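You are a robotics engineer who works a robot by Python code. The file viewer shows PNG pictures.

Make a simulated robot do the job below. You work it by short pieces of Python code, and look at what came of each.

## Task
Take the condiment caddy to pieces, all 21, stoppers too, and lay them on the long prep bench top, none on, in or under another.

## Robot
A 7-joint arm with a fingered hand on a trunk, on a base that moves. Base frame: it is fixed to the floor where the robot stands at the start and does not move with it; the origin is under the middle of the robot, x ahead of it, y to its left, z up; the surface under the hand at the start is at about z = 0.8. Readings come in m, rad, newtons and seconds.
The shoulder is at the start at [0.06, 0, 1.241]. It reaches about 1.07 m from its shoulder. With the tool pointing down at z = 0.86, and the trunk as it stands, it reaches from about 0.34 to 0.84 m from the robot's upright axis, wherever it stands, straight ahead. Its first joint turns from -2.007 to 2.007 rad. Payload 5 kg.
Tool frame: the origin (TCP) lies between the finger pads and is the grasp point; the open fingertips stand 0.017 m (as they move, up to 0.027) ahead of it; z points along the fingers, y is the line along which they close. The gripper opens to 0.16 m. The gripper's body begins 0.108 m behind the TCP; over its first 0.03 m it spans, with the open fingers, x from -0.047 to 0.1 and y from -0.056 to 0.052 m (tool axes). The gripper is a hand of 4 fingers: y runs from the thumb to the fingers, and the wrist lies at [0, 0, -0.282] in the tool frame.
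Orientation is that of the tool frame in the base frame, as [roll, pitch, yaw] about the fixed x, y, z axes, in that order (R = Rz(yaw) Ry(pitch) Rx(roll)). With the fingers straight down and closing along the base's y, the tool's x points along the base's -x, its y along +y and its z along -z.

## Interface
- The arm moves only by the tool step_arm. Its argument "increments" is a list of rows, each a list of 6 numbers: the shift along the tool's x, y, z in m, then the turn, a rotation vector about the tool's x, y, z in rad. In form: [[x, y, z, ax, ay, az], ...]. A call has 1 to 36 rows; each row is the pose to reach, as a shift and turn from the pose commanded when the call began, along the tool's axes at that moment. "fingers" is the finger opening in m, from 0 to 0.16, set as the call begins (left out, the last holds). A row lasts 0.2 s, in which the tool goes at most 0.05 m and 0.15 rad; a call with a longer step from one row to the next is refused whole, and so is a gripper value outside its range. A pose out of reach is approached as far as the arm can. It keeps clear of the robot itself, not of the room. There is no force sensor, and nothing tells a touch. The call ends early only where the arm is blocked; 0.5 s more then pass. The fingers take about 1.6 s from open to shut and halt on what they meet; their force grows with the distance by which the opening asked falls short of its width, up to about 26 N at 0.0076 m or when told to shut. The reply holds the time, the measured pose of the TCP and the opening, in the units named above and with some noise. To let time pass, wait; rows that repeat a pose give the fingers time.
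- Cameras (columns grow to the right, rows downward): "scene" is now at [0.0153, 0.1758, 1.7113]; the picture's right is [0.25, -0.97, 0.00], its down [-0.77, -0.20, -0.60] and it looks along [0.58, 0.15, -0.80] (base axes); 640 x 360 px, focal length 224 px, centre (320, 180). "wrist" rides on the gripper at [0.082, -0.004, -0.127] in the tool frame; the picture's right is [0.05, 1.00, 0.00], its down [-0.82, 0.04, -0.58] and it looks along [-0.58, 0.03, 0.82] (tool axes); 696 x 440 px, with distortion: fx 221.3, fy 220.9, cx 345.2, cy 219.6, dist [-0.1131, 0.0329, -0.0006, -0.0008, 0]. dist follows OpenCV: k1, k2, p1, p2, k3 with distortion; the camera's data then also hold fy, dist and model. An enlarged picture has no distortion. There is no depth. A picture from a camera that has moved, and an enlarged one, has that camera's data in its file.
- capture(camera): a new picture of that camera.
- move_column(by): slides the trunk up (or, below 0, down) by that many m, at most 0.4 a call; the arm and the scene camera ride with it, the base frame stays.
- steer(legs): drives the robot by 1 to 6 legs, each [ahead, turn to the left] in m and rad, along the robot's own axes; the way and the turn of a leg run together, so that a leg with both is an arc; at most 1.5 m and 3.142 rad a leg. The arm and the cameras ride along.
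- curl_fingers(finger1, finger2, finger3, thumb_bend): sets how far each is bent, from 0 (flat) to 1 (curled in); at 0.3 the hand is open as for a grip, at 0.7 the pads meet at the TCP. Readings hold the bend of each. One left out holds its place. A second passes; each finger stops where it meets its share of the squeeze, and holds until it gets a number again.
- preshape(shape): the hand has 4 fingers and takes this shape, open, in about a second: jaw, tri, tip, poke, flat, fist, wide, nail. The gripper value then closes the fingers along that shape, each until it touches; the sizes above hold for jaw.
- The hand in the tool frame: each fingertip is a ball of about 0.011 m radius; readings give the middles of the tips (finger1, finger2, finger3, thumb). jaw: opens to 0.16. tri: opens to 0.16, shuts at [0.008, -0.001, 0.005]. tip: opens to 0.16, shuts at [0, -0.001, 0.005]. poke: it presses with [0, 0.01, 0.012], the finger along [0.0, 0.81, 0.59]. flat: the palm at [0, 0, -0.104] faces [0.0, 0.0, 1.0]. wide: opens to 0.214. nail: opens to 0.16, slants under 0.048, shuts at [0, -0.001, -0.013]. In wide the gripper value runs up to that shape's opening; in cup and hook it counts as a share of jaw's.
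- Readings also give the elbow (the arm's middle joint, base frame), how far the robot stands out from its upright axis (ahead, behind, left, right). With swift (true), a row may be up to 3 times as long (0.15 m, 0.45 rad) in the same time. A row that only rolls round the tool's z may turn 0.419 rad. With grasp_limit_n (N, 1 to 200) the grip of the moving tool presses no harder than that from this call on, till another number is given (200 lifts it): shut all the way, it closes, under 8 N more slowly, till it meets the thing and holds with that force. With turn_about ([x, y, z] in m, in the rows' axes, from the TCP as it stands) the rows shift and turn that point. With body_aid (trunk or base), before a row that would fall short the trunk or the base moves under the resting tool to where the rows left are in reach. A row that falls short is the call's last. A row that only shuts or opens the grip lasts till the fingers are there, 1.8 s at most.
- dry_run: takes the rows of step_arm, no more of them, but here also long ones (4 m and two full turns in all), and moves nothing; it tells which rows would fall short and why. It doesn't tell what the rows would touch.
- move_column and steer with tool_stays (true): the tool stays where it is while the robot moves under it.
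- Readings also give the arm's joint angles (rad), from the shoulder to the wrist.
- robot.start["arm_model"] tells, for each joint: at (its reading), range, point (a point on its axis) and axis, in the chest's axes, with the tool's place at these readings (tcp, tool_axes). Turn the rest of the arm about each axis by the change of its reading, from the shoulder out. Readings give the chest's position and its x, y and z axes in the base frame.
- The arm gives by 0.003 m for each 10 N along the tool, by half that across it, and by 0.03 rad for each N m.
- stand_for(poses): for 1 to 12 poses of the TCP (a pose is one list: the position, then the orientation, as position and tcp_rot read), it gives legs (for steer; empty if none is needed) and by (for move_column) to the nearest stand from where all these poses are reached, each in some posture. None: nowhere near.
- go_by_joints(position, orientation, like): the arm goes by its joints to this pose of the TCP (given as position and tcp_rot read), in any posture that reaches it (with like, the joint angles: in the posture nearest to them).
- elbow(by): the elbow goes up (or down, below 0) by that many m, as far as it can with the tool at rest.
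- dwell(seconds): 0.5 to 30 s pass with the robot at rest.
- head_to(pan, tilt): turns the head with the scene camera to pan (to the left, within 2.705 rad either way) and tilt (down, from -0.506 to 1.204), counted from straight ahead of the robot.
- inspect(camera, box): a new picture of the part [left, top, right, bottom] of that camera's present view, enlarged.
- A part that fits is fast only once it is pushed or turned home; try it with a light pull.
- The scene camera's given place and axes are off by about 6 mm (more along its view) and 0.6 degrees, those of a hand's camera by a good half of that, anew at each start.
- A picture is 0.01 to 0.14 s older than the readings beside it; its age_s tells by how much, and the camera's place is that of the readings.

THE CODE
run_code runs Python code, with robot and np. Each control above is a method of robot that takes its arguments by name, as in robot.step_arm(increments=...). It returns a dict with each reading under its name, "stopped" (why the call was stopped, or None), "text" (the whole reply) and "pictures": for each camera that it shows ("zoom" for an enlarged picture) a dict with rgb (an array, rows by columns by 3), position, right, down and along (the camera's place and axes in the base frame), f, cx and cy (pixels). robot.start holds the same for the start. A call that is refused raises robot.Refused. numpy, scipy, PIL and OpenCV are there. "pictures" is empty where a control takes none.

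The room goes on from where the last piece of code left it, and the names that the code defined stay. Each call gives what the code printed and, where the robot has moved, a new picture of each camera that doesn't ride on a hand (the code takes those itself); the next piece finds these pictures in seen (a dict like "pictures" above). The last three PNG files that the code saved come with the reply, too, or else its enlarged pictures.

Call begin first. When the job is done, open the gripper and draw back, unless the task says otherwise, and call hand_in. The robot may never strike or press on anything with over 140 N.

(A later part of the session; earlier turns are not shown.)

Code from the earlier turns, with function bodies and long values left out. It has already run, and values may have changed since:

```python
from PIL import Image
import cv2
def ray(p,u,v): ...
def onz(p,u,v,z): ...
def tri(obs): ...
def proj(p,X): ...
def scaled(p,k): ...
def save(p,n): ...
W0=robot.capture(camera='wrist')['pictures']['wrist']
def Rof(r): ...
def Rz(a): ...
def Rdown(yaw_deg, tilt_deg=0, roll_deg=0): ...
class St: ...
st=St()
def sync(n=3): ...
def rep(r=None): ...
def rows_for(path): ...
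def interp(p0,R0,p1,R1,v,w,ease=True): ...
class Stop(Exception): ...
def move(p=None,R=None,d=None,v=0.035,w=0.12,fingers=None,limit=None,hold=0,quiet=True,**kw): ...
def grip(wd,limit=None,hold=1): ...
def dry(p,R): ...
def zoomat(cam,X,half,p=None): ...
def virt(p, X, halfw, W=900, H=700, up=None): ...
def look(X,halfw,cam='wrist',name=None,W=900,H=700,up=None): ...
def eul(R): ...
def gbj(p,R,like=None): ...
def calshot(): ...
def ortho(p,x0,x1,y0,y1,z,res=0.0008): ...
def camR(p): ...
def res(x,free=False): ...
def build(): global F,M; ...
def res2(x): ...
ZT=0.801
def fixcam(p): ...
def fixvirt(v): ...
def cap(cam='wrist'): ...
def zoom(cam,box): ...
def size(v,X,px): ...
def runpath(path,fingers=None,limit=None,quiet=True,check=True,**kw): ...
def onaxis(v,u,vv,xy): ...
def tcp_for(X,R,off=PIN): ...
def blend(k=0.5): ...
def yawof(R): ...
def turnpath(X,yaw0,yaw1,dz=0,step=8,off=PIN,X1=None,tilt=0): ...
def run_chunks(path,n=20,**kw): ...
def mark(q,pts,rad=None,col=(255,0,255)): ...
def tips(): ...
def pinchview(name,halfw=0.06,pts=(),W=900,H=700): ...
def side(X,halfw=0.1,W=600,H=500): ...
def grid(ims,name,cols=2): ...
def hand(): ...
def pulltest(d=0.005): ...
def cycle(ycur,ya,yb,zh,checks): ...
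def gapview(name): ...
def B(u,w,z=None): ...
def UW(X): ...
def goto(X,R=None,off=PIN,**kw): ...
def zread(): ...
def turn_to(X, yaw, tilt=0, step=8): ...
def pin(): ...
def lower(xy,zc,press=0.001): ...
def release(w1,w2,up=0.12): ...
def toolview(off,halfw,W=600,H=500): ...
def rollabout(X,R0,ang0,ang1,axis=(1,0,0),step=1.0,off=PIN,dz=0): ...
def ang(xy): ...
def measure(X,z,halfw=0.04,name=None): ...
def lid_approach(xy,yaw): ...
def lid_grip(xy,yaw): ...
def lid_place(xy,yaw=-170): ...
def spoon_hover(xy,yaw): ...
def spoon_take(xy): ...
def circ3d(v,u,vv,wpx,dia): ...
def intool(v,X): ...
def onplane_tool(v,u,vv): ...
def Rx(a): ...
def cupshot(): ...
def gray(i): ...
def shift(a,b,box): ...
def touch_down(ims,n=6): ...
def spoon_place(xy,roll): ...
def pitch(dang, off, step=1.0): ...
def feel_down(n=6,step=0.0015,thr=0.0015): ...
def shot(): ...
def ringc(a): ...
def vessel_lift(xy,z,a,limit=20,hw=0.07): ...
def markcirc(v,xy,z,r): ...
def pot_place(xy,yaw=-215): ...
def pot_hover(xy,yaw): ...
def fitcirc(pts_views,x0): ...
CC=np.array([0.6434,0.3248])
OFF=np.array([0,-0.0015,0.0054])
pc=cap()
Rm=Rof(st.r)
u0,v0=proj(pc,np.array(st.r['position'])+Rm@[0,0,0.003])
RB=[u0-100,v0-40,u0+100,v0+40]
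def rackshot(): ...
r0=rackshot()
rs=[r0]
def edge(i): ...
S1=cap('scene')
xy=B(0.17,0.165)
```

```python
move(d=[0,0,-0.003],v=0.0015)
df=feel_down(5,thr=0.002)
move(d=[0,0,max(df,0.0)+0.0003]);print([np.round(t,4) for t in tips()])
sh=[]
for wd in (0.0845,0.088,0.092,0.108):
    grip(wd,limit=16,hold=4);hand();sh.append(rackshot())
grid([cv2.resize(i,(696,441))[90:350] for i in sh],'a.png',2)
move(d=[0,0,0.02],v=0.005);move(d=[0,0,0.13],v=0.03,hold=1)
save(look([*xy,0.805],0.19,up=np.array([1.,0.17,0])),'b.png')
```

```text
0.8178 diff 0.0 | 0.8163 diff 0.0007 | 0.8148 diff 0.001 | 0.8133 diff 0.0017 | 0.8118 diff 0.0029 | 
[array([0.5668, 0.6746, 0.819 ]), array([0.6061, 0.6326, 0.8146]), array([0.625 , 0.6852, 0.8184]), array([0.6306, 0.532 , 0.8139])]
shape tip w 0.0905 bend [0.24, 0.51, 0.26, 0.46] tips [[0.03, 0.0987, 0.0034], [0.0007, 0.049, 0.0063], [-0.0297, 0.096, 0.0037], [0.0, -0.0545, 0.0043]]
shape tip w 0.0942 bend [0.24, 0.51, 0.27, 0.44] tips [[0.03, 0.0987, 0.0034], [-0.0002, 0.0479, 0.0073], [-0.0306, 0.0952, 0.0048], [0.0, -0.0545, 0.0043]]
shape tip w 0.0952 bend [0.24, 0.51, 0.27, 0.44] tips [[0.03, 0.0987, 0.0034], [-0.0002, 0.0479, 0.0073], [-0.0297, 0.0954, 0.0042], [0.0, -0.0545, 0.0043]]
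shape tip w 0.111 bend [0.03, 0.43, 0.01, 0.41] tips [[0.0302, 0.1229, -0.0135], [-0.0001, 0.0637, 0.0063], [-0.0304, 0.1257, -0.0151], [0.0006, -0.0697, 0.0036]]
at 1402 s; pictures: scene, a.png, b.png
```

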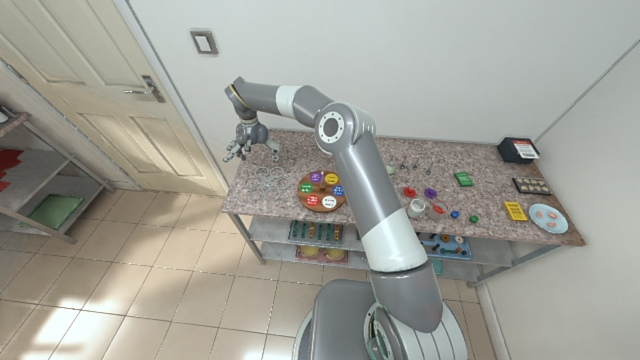

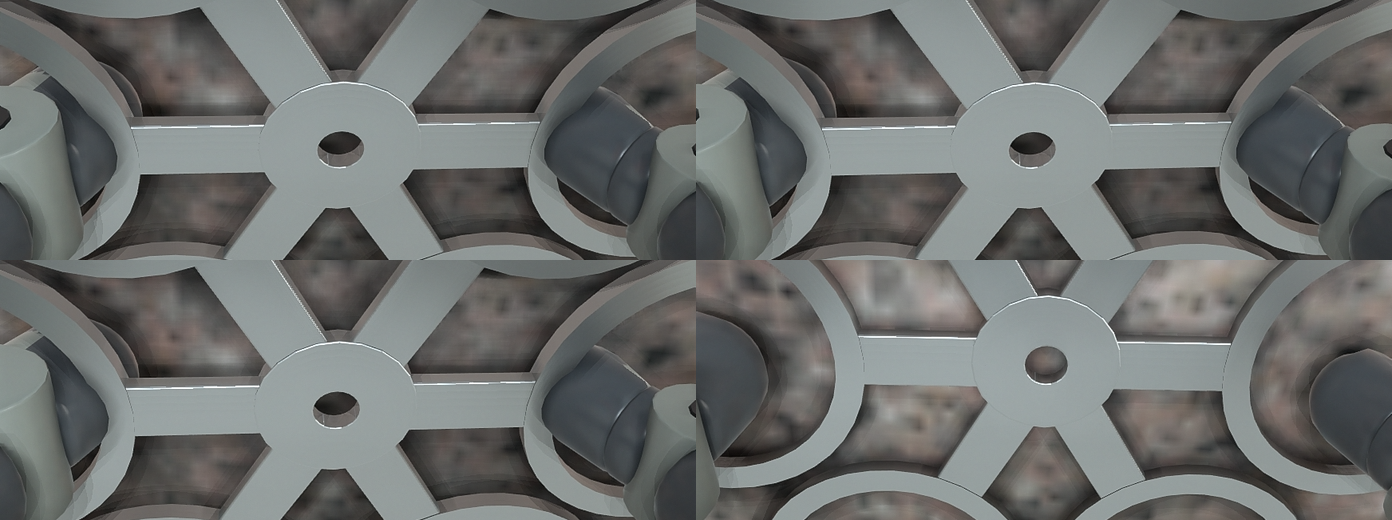

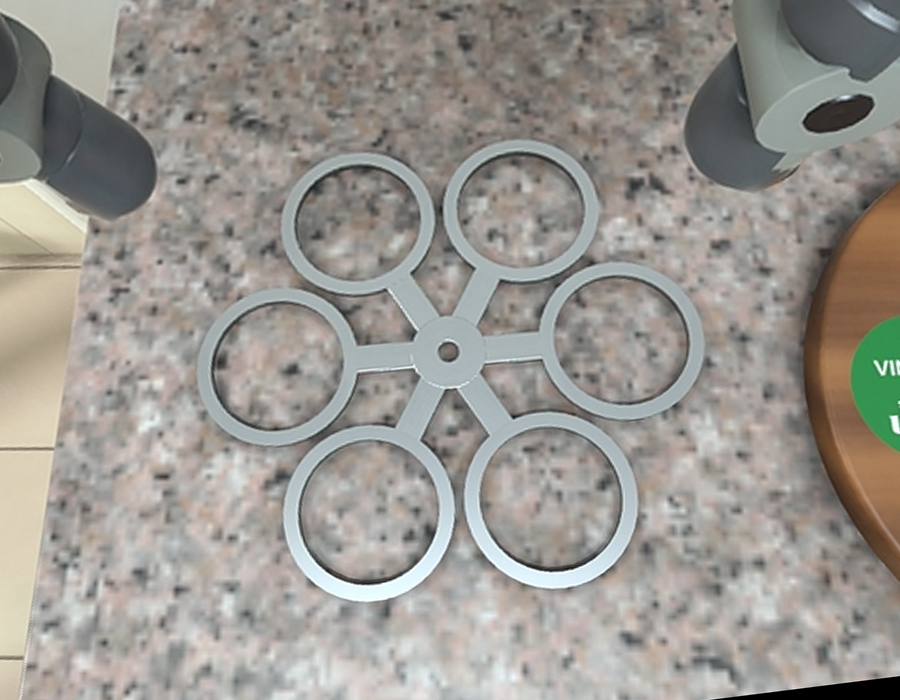

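```python
st.tilt=0
turn_to([*CC,1.0],10);grip(0.046,limit=200,hold=2)
goto([*CC,0.90],v=0.02);blend(0.6)
v=look([*CC,0.86],0.07,W=900,H=700,up=np.array([0,0,1.]))
m=markcirc(markcirc(markcirc(v,CC,0.8445,0.014),CC,0.822,0.014),CC,0.943,0.004);save(m,'a.png')
save(look([*CC,0.87],0.10,cam='scene'),'b.png')
```

```text
at 1409 s; pictures: scene, a.png, b.png
```

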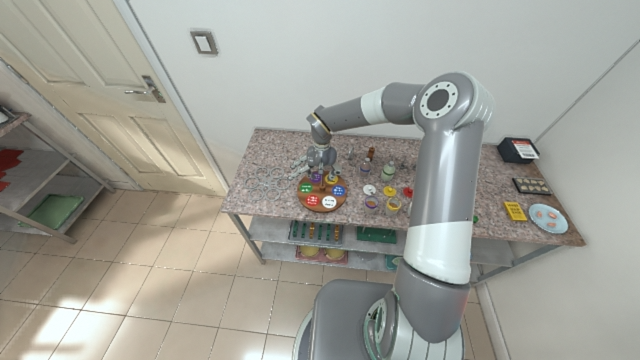

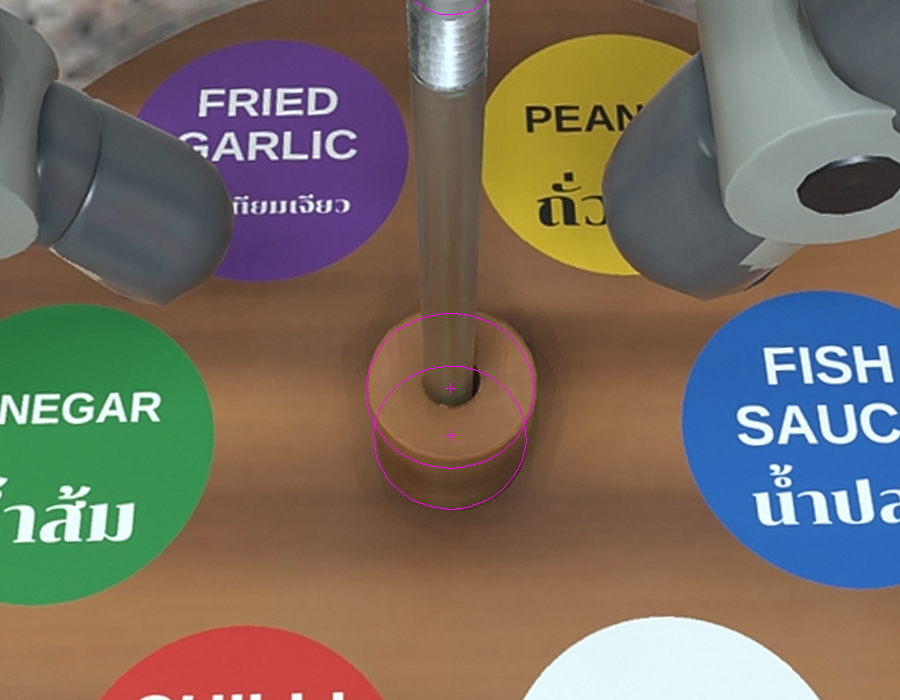

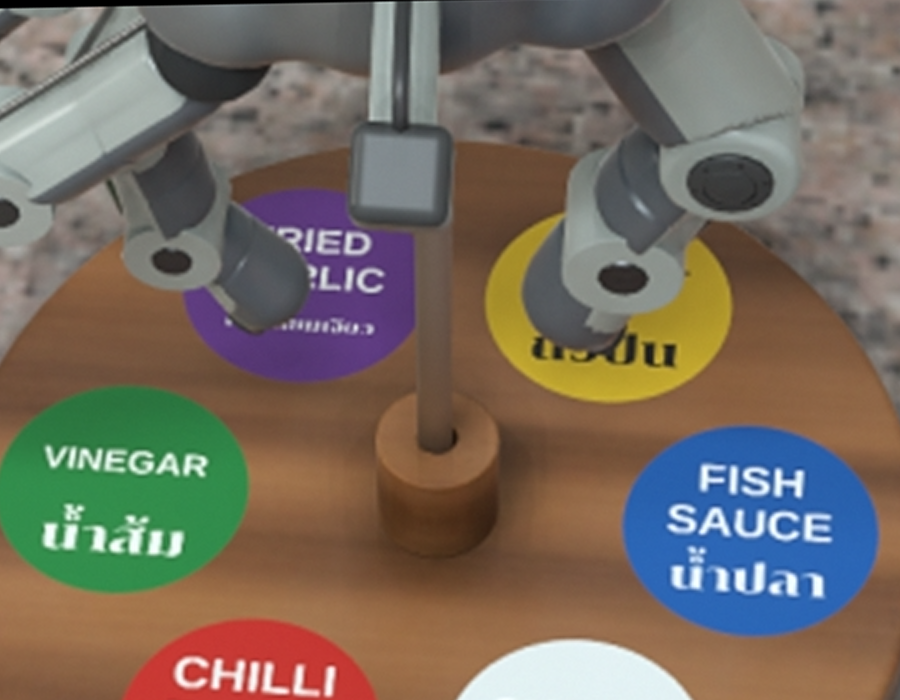

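```python
hand();rep()
Xs=np.array([*CC,0.8378])-0.0015*st.R[:,1]
goto(Xs+[0,0,0.012],v=0.012);blend(0.3);goto(Xs,v=0.003);st.r=robot.dwell(seconds=0.5);rep()
grip(0.0,limit=14,hold=4);st.r=robot.curl_fingers(finger1=0,finger3=0);hand();rep()
qs=[toolview([0,0,0.01],0.05)]
for dz in (0.015,0.045):
    move(d=[0,0,dz],v=0.004,hold=1,quiet=False);hand();qs.append(toolview([0,0,0.01],0.05))
    if st.p[2]-st.r['position'][2]>0.0035:break
grid(qs,'a.png',3)
```

```text
shape tip w 0.0465 bend [0.01, 0.58, 0.02, 0.58] tips [[0.0301, 0.1242, -0.0146], [-0.0003, 0.0336, 0.006], [-0.0304, 0.1257, -0.0151], [0.0005, -0.0352, 0.0042]]
t=1409 pos [0.6426 0.3288 0.9054] err mm [-0.2  0.9  0.2] rot err deg [ 0.1 -0.1  0. ] w 0.0465 stopped None
t=1413 pos [0.6447 0.3213 0.8425] err mm [ 1.4 -3.8 -0.3] rot err deg [ 0. -0.  0.] w 0.0465 stopped None
shape fingers w 0.1275 bend [0.08, 0.64, 0.08, 0.65] tips [[0.0303, 0.1175, -0.0092], [0.0001, 0.024, 0.0063], [-0.0305, 0.1175, -0.0077], [0.0001, -0.0217, 0.0034]]
t=1417 pos [0.644  0.3238 0.8436] err mm [ 0.7 -1.3  0.8] rot err deg [ 0. -0.  0.] w 0.1275 stopped None
t=1419 pos [0.6455 0.3242 0.8576] err mm [ 2.2 -0.9 -0.2] rot err deg [0. 0. 0.] w 0.1311 stopped None
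shape fingers w 0.1311 bend [0.05, 0.64, 0.05, 0.65] tips [[0.0305, 0.1198, -0.0103], [0.0001, 0.024, 0.0063], [-0.0302, 0.1199, -0.0108], [0.0001, -0.0217, 0.0034]]
t=1423 pos [0.6431 0.3226 0.9016] err mm [-0.2 -2.5 -1.2] rot err deg [ 0. -0.  0.] w 0.1311 stopped None
shape fingers w 0.1311 bend [0.05, 0.64, 0.05, 0.65] tips [[0.0305, 0.1198, -0.0103], [-0.0001, 0.0228, 0.0061], [-0.0302, 0.1199, -0.0108], [0.0001, -0.0217, 0.0034]]
at 1423 s; pictures: scene, a.png
```

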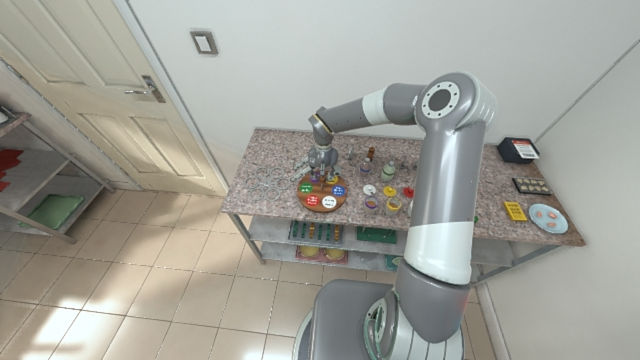

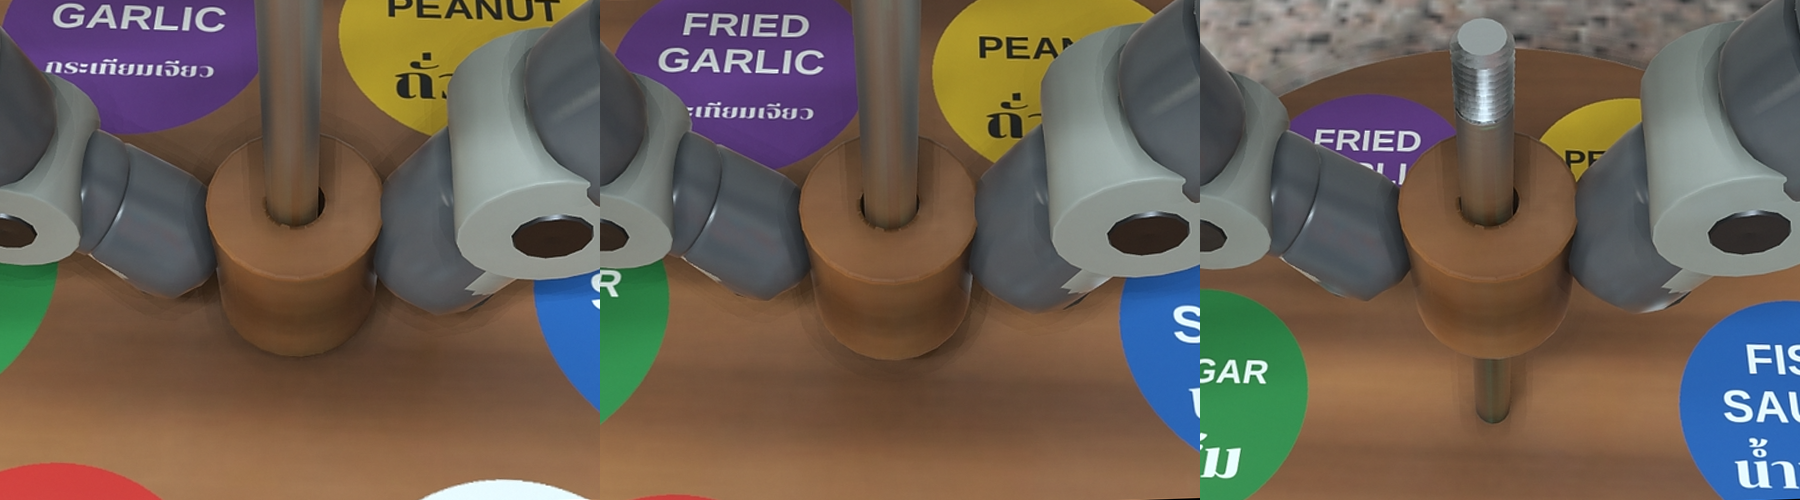

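```python
move(d=[0,0,0.07],v=0.005,hold=1,quiet=False);move(d=[0,0,0.02],v=0.01,hold=1);hand()
qa=toolview([0,0,0.01],0.05)
xy=B(0.42,0.33)
goto([*xy,0.98],v=0.02);goto([*xy,0.84],v=0.02);blend(0.5);goto([*xy,0.8215],v=0.005);blend(0.3)
df=feel_down(7,thr=0.0025)
grid([qa,toolview([0,0,0.01],0.05),side([*xy,0.82],0.08)],'a.png',3)
```

```text
t=1426 pos [0.6429 0.3239 0.972 ] err mm [-0.4 -1.2 -0.8] rot err deg [ 0.1 -0.2  0. ] w 0.1311 stopped None
shape fingers w 0.1311 bend [0.05, 0.64, 0.05, 0.65] tips [[0.0305, 0.1198, -0.0103], [-0.0001, 0.0228, 0.0061], [-0.0302, 0.1199, -0.0108], [0.0001, -0.0217, 0.0034]]
0.8194 diff -0.0002 | 0.8179 diff 0.0012 | 0.8164 diff 0.0025 |
at 1439 s; pictures: scene, a.png
```

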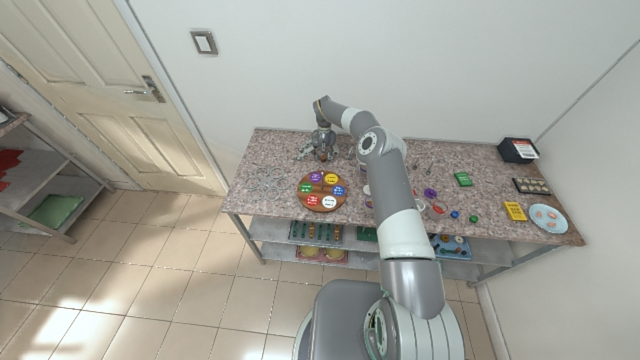

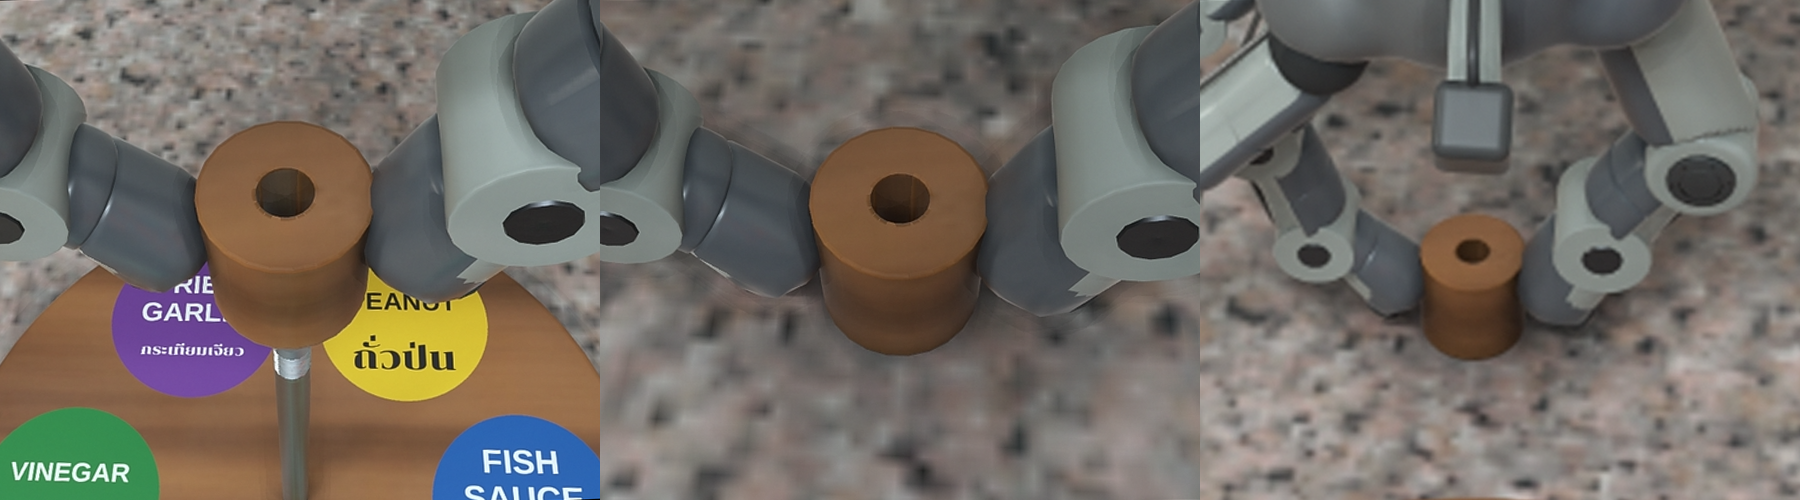

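```python
move(d=[0,0,0.0015]);release(0.032,0.048,up=0.19)
st.yaw=10;st.tilt=0
turn_to([*B(0.42,0.22),1.10],10)
st.r=robot.preshape(shape='wide')
SV=[]
for u in (0.33,0.80):
    turn_to([*B(u,0.17),1.13],10);blend(0.5)
    SV.append(look([*B(u,0.20),0.81],0.34,W=1300,H=850,up=np.array([0.985,0.174,0])))
save(SV[0],'a.png');save(SV[1],'b.png')
```

```text
at 1456 s; pictures: scene, a.png, b.png
```

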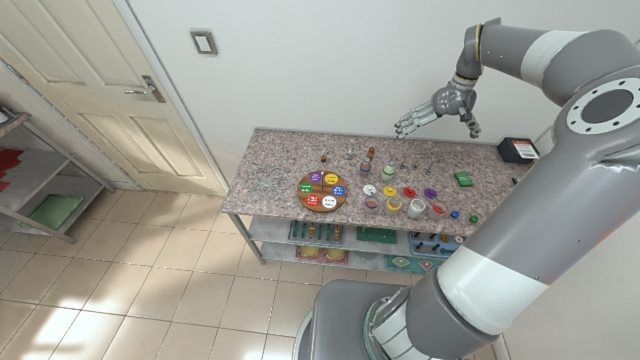

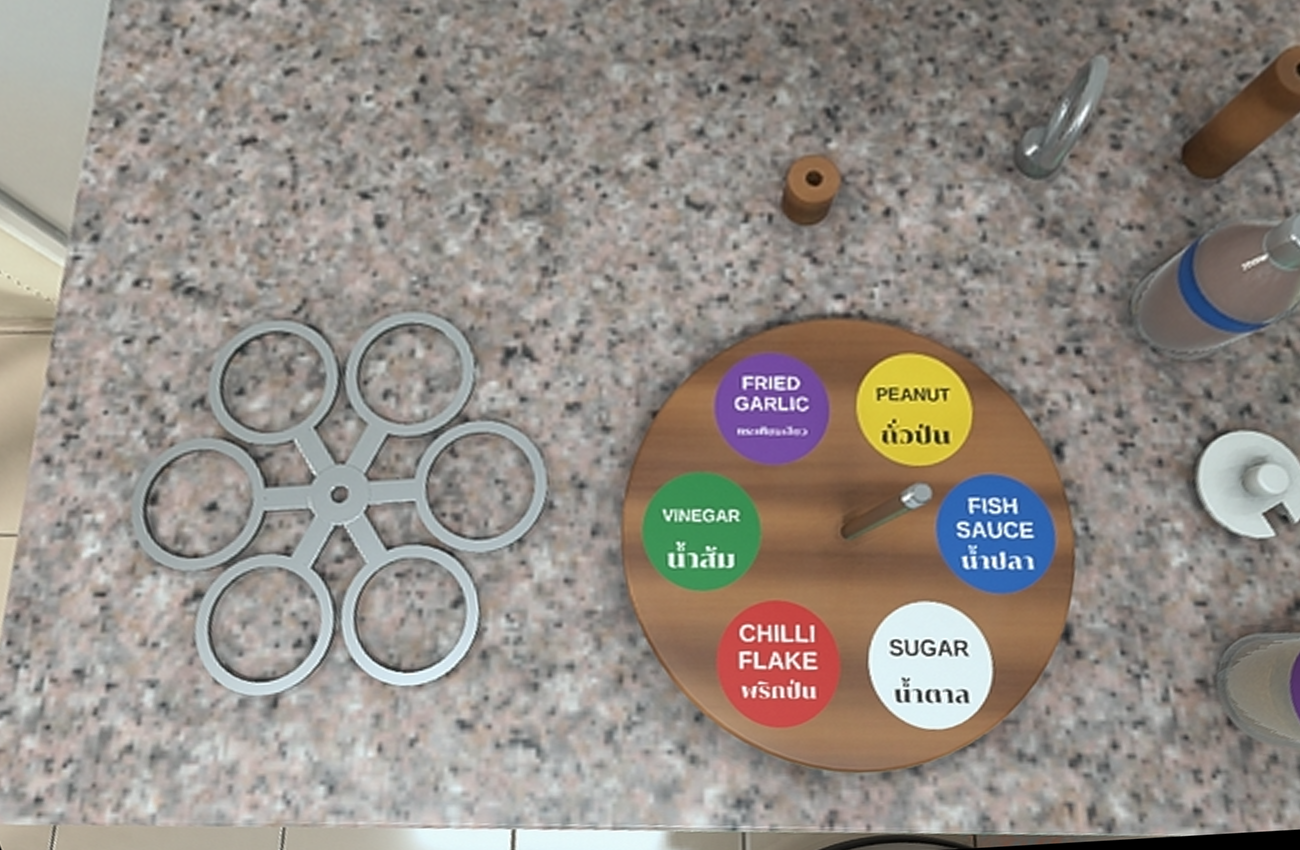

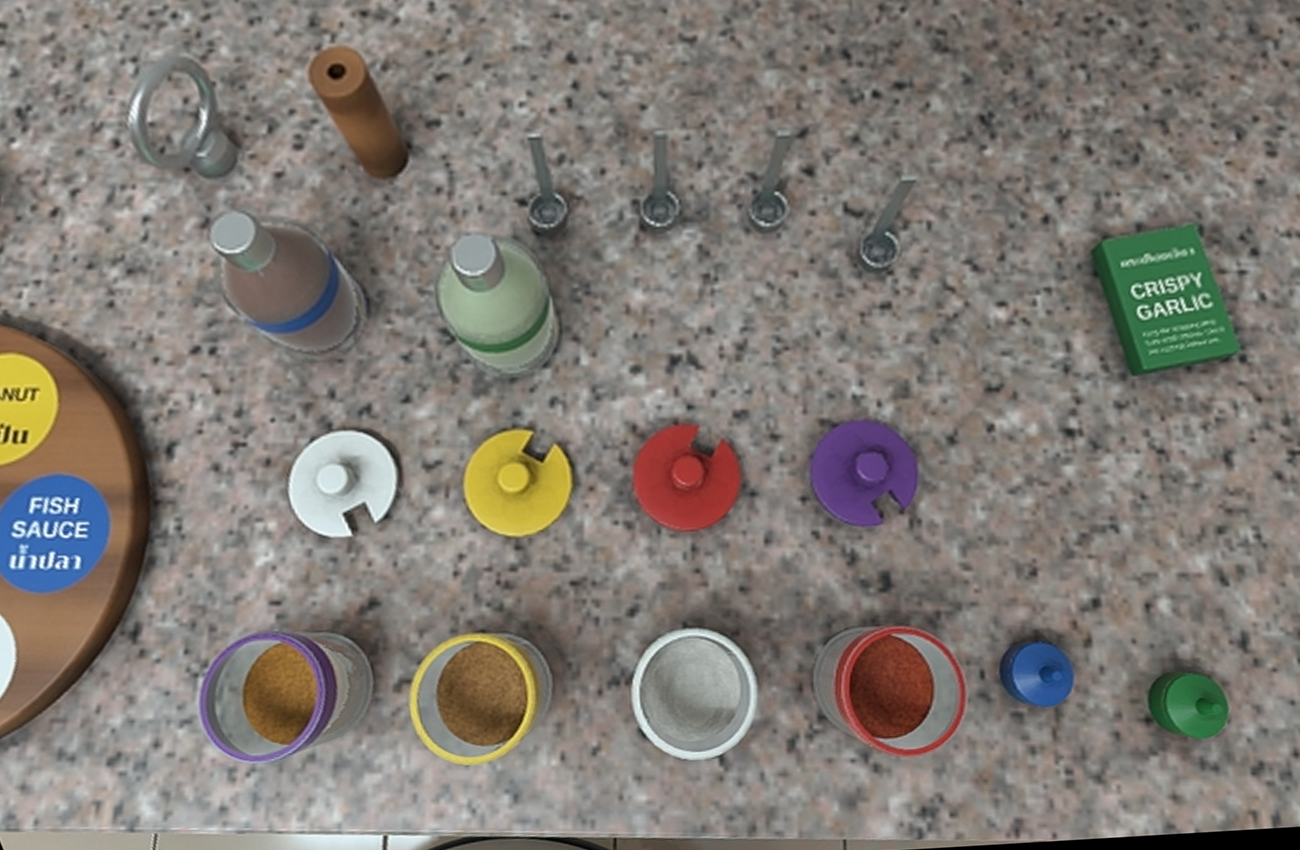

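```python
turn_to([*B(0.72,0.0),1.17],10)
st.r=robot.preshape(shape='jaw');grip(0.16)
st.r=robot.dwell(seconds=5);rep()
W1=cap('wrist')
a=ortho(fixcam(W0),0.55,1.15,-0.95,-0.15,0.81,res=0.0015)[0]
b=ortho(W1,0.55,1.15,-0.95,-0.15,0.81,res=0.0015)[0]
Image.fromarray(np.hstack([a,b])).save('a.png')
save(look([*B(0.6,0.2),0.82],0.62,cam='scene',W=1300,H=650,up=np.array([0.985,0.174,0])),'b.png')
```

```text
t=1464 pos [0.5549 0.0157 1.1758] err mm [1.9 1.1 0.8] rot err deg [-0.2  0.   0. ] w 0.1589 stopped None
at 1464 s; pictures: scene, a.png, b.png
```

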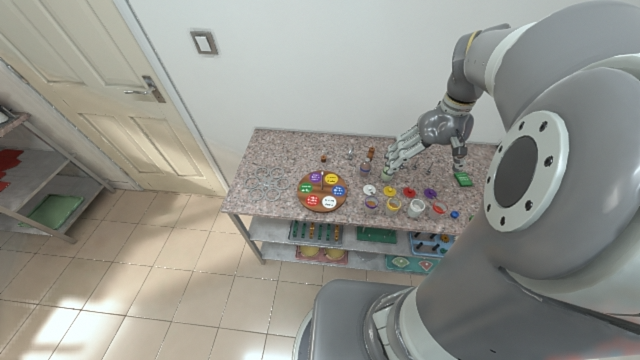

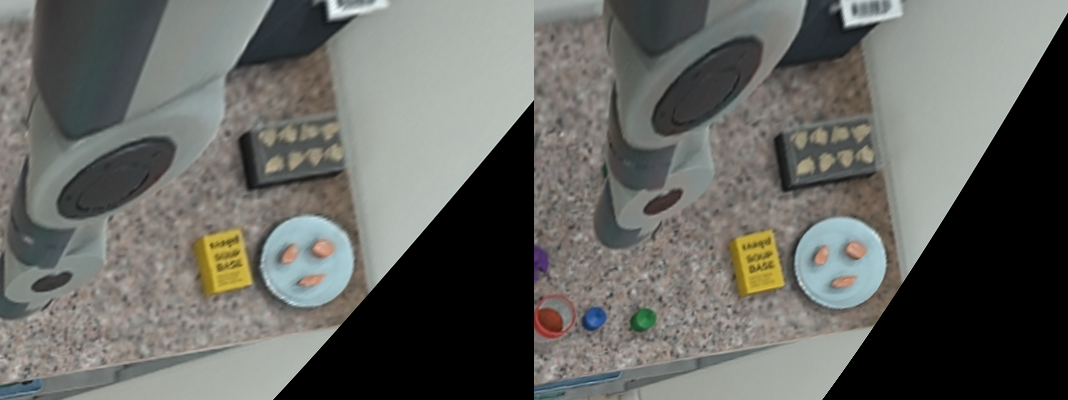

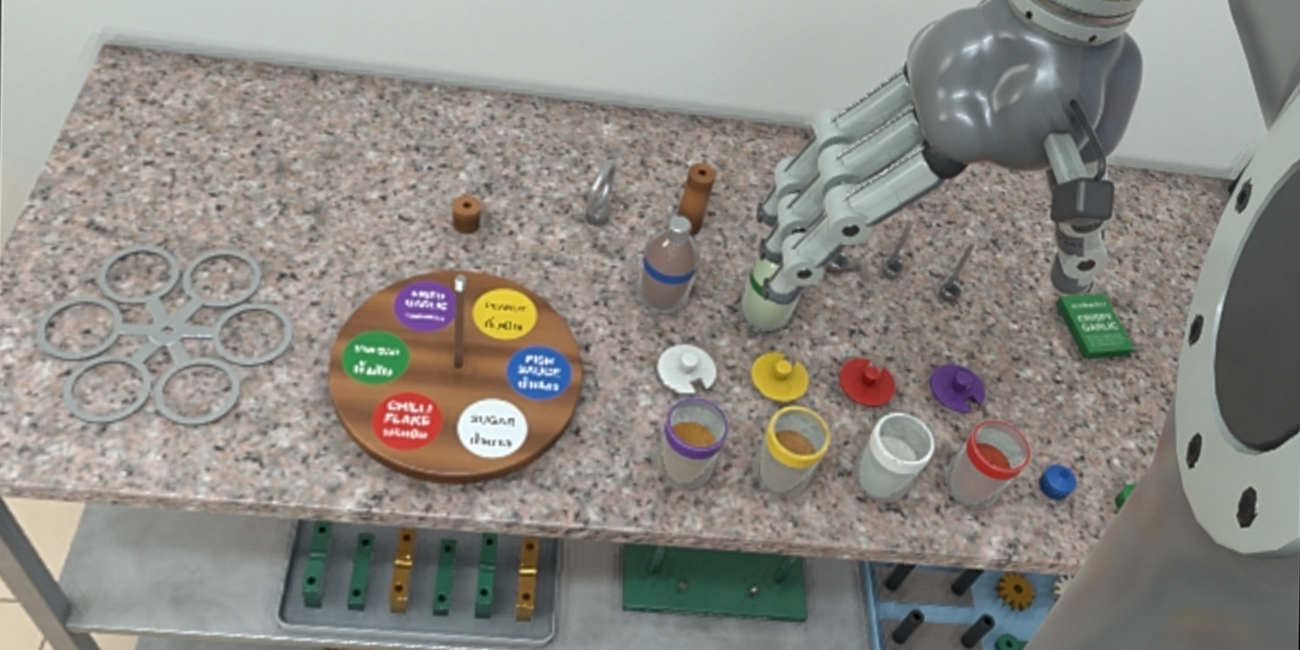

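Request:
hand_in()

```text
Handed in.
```

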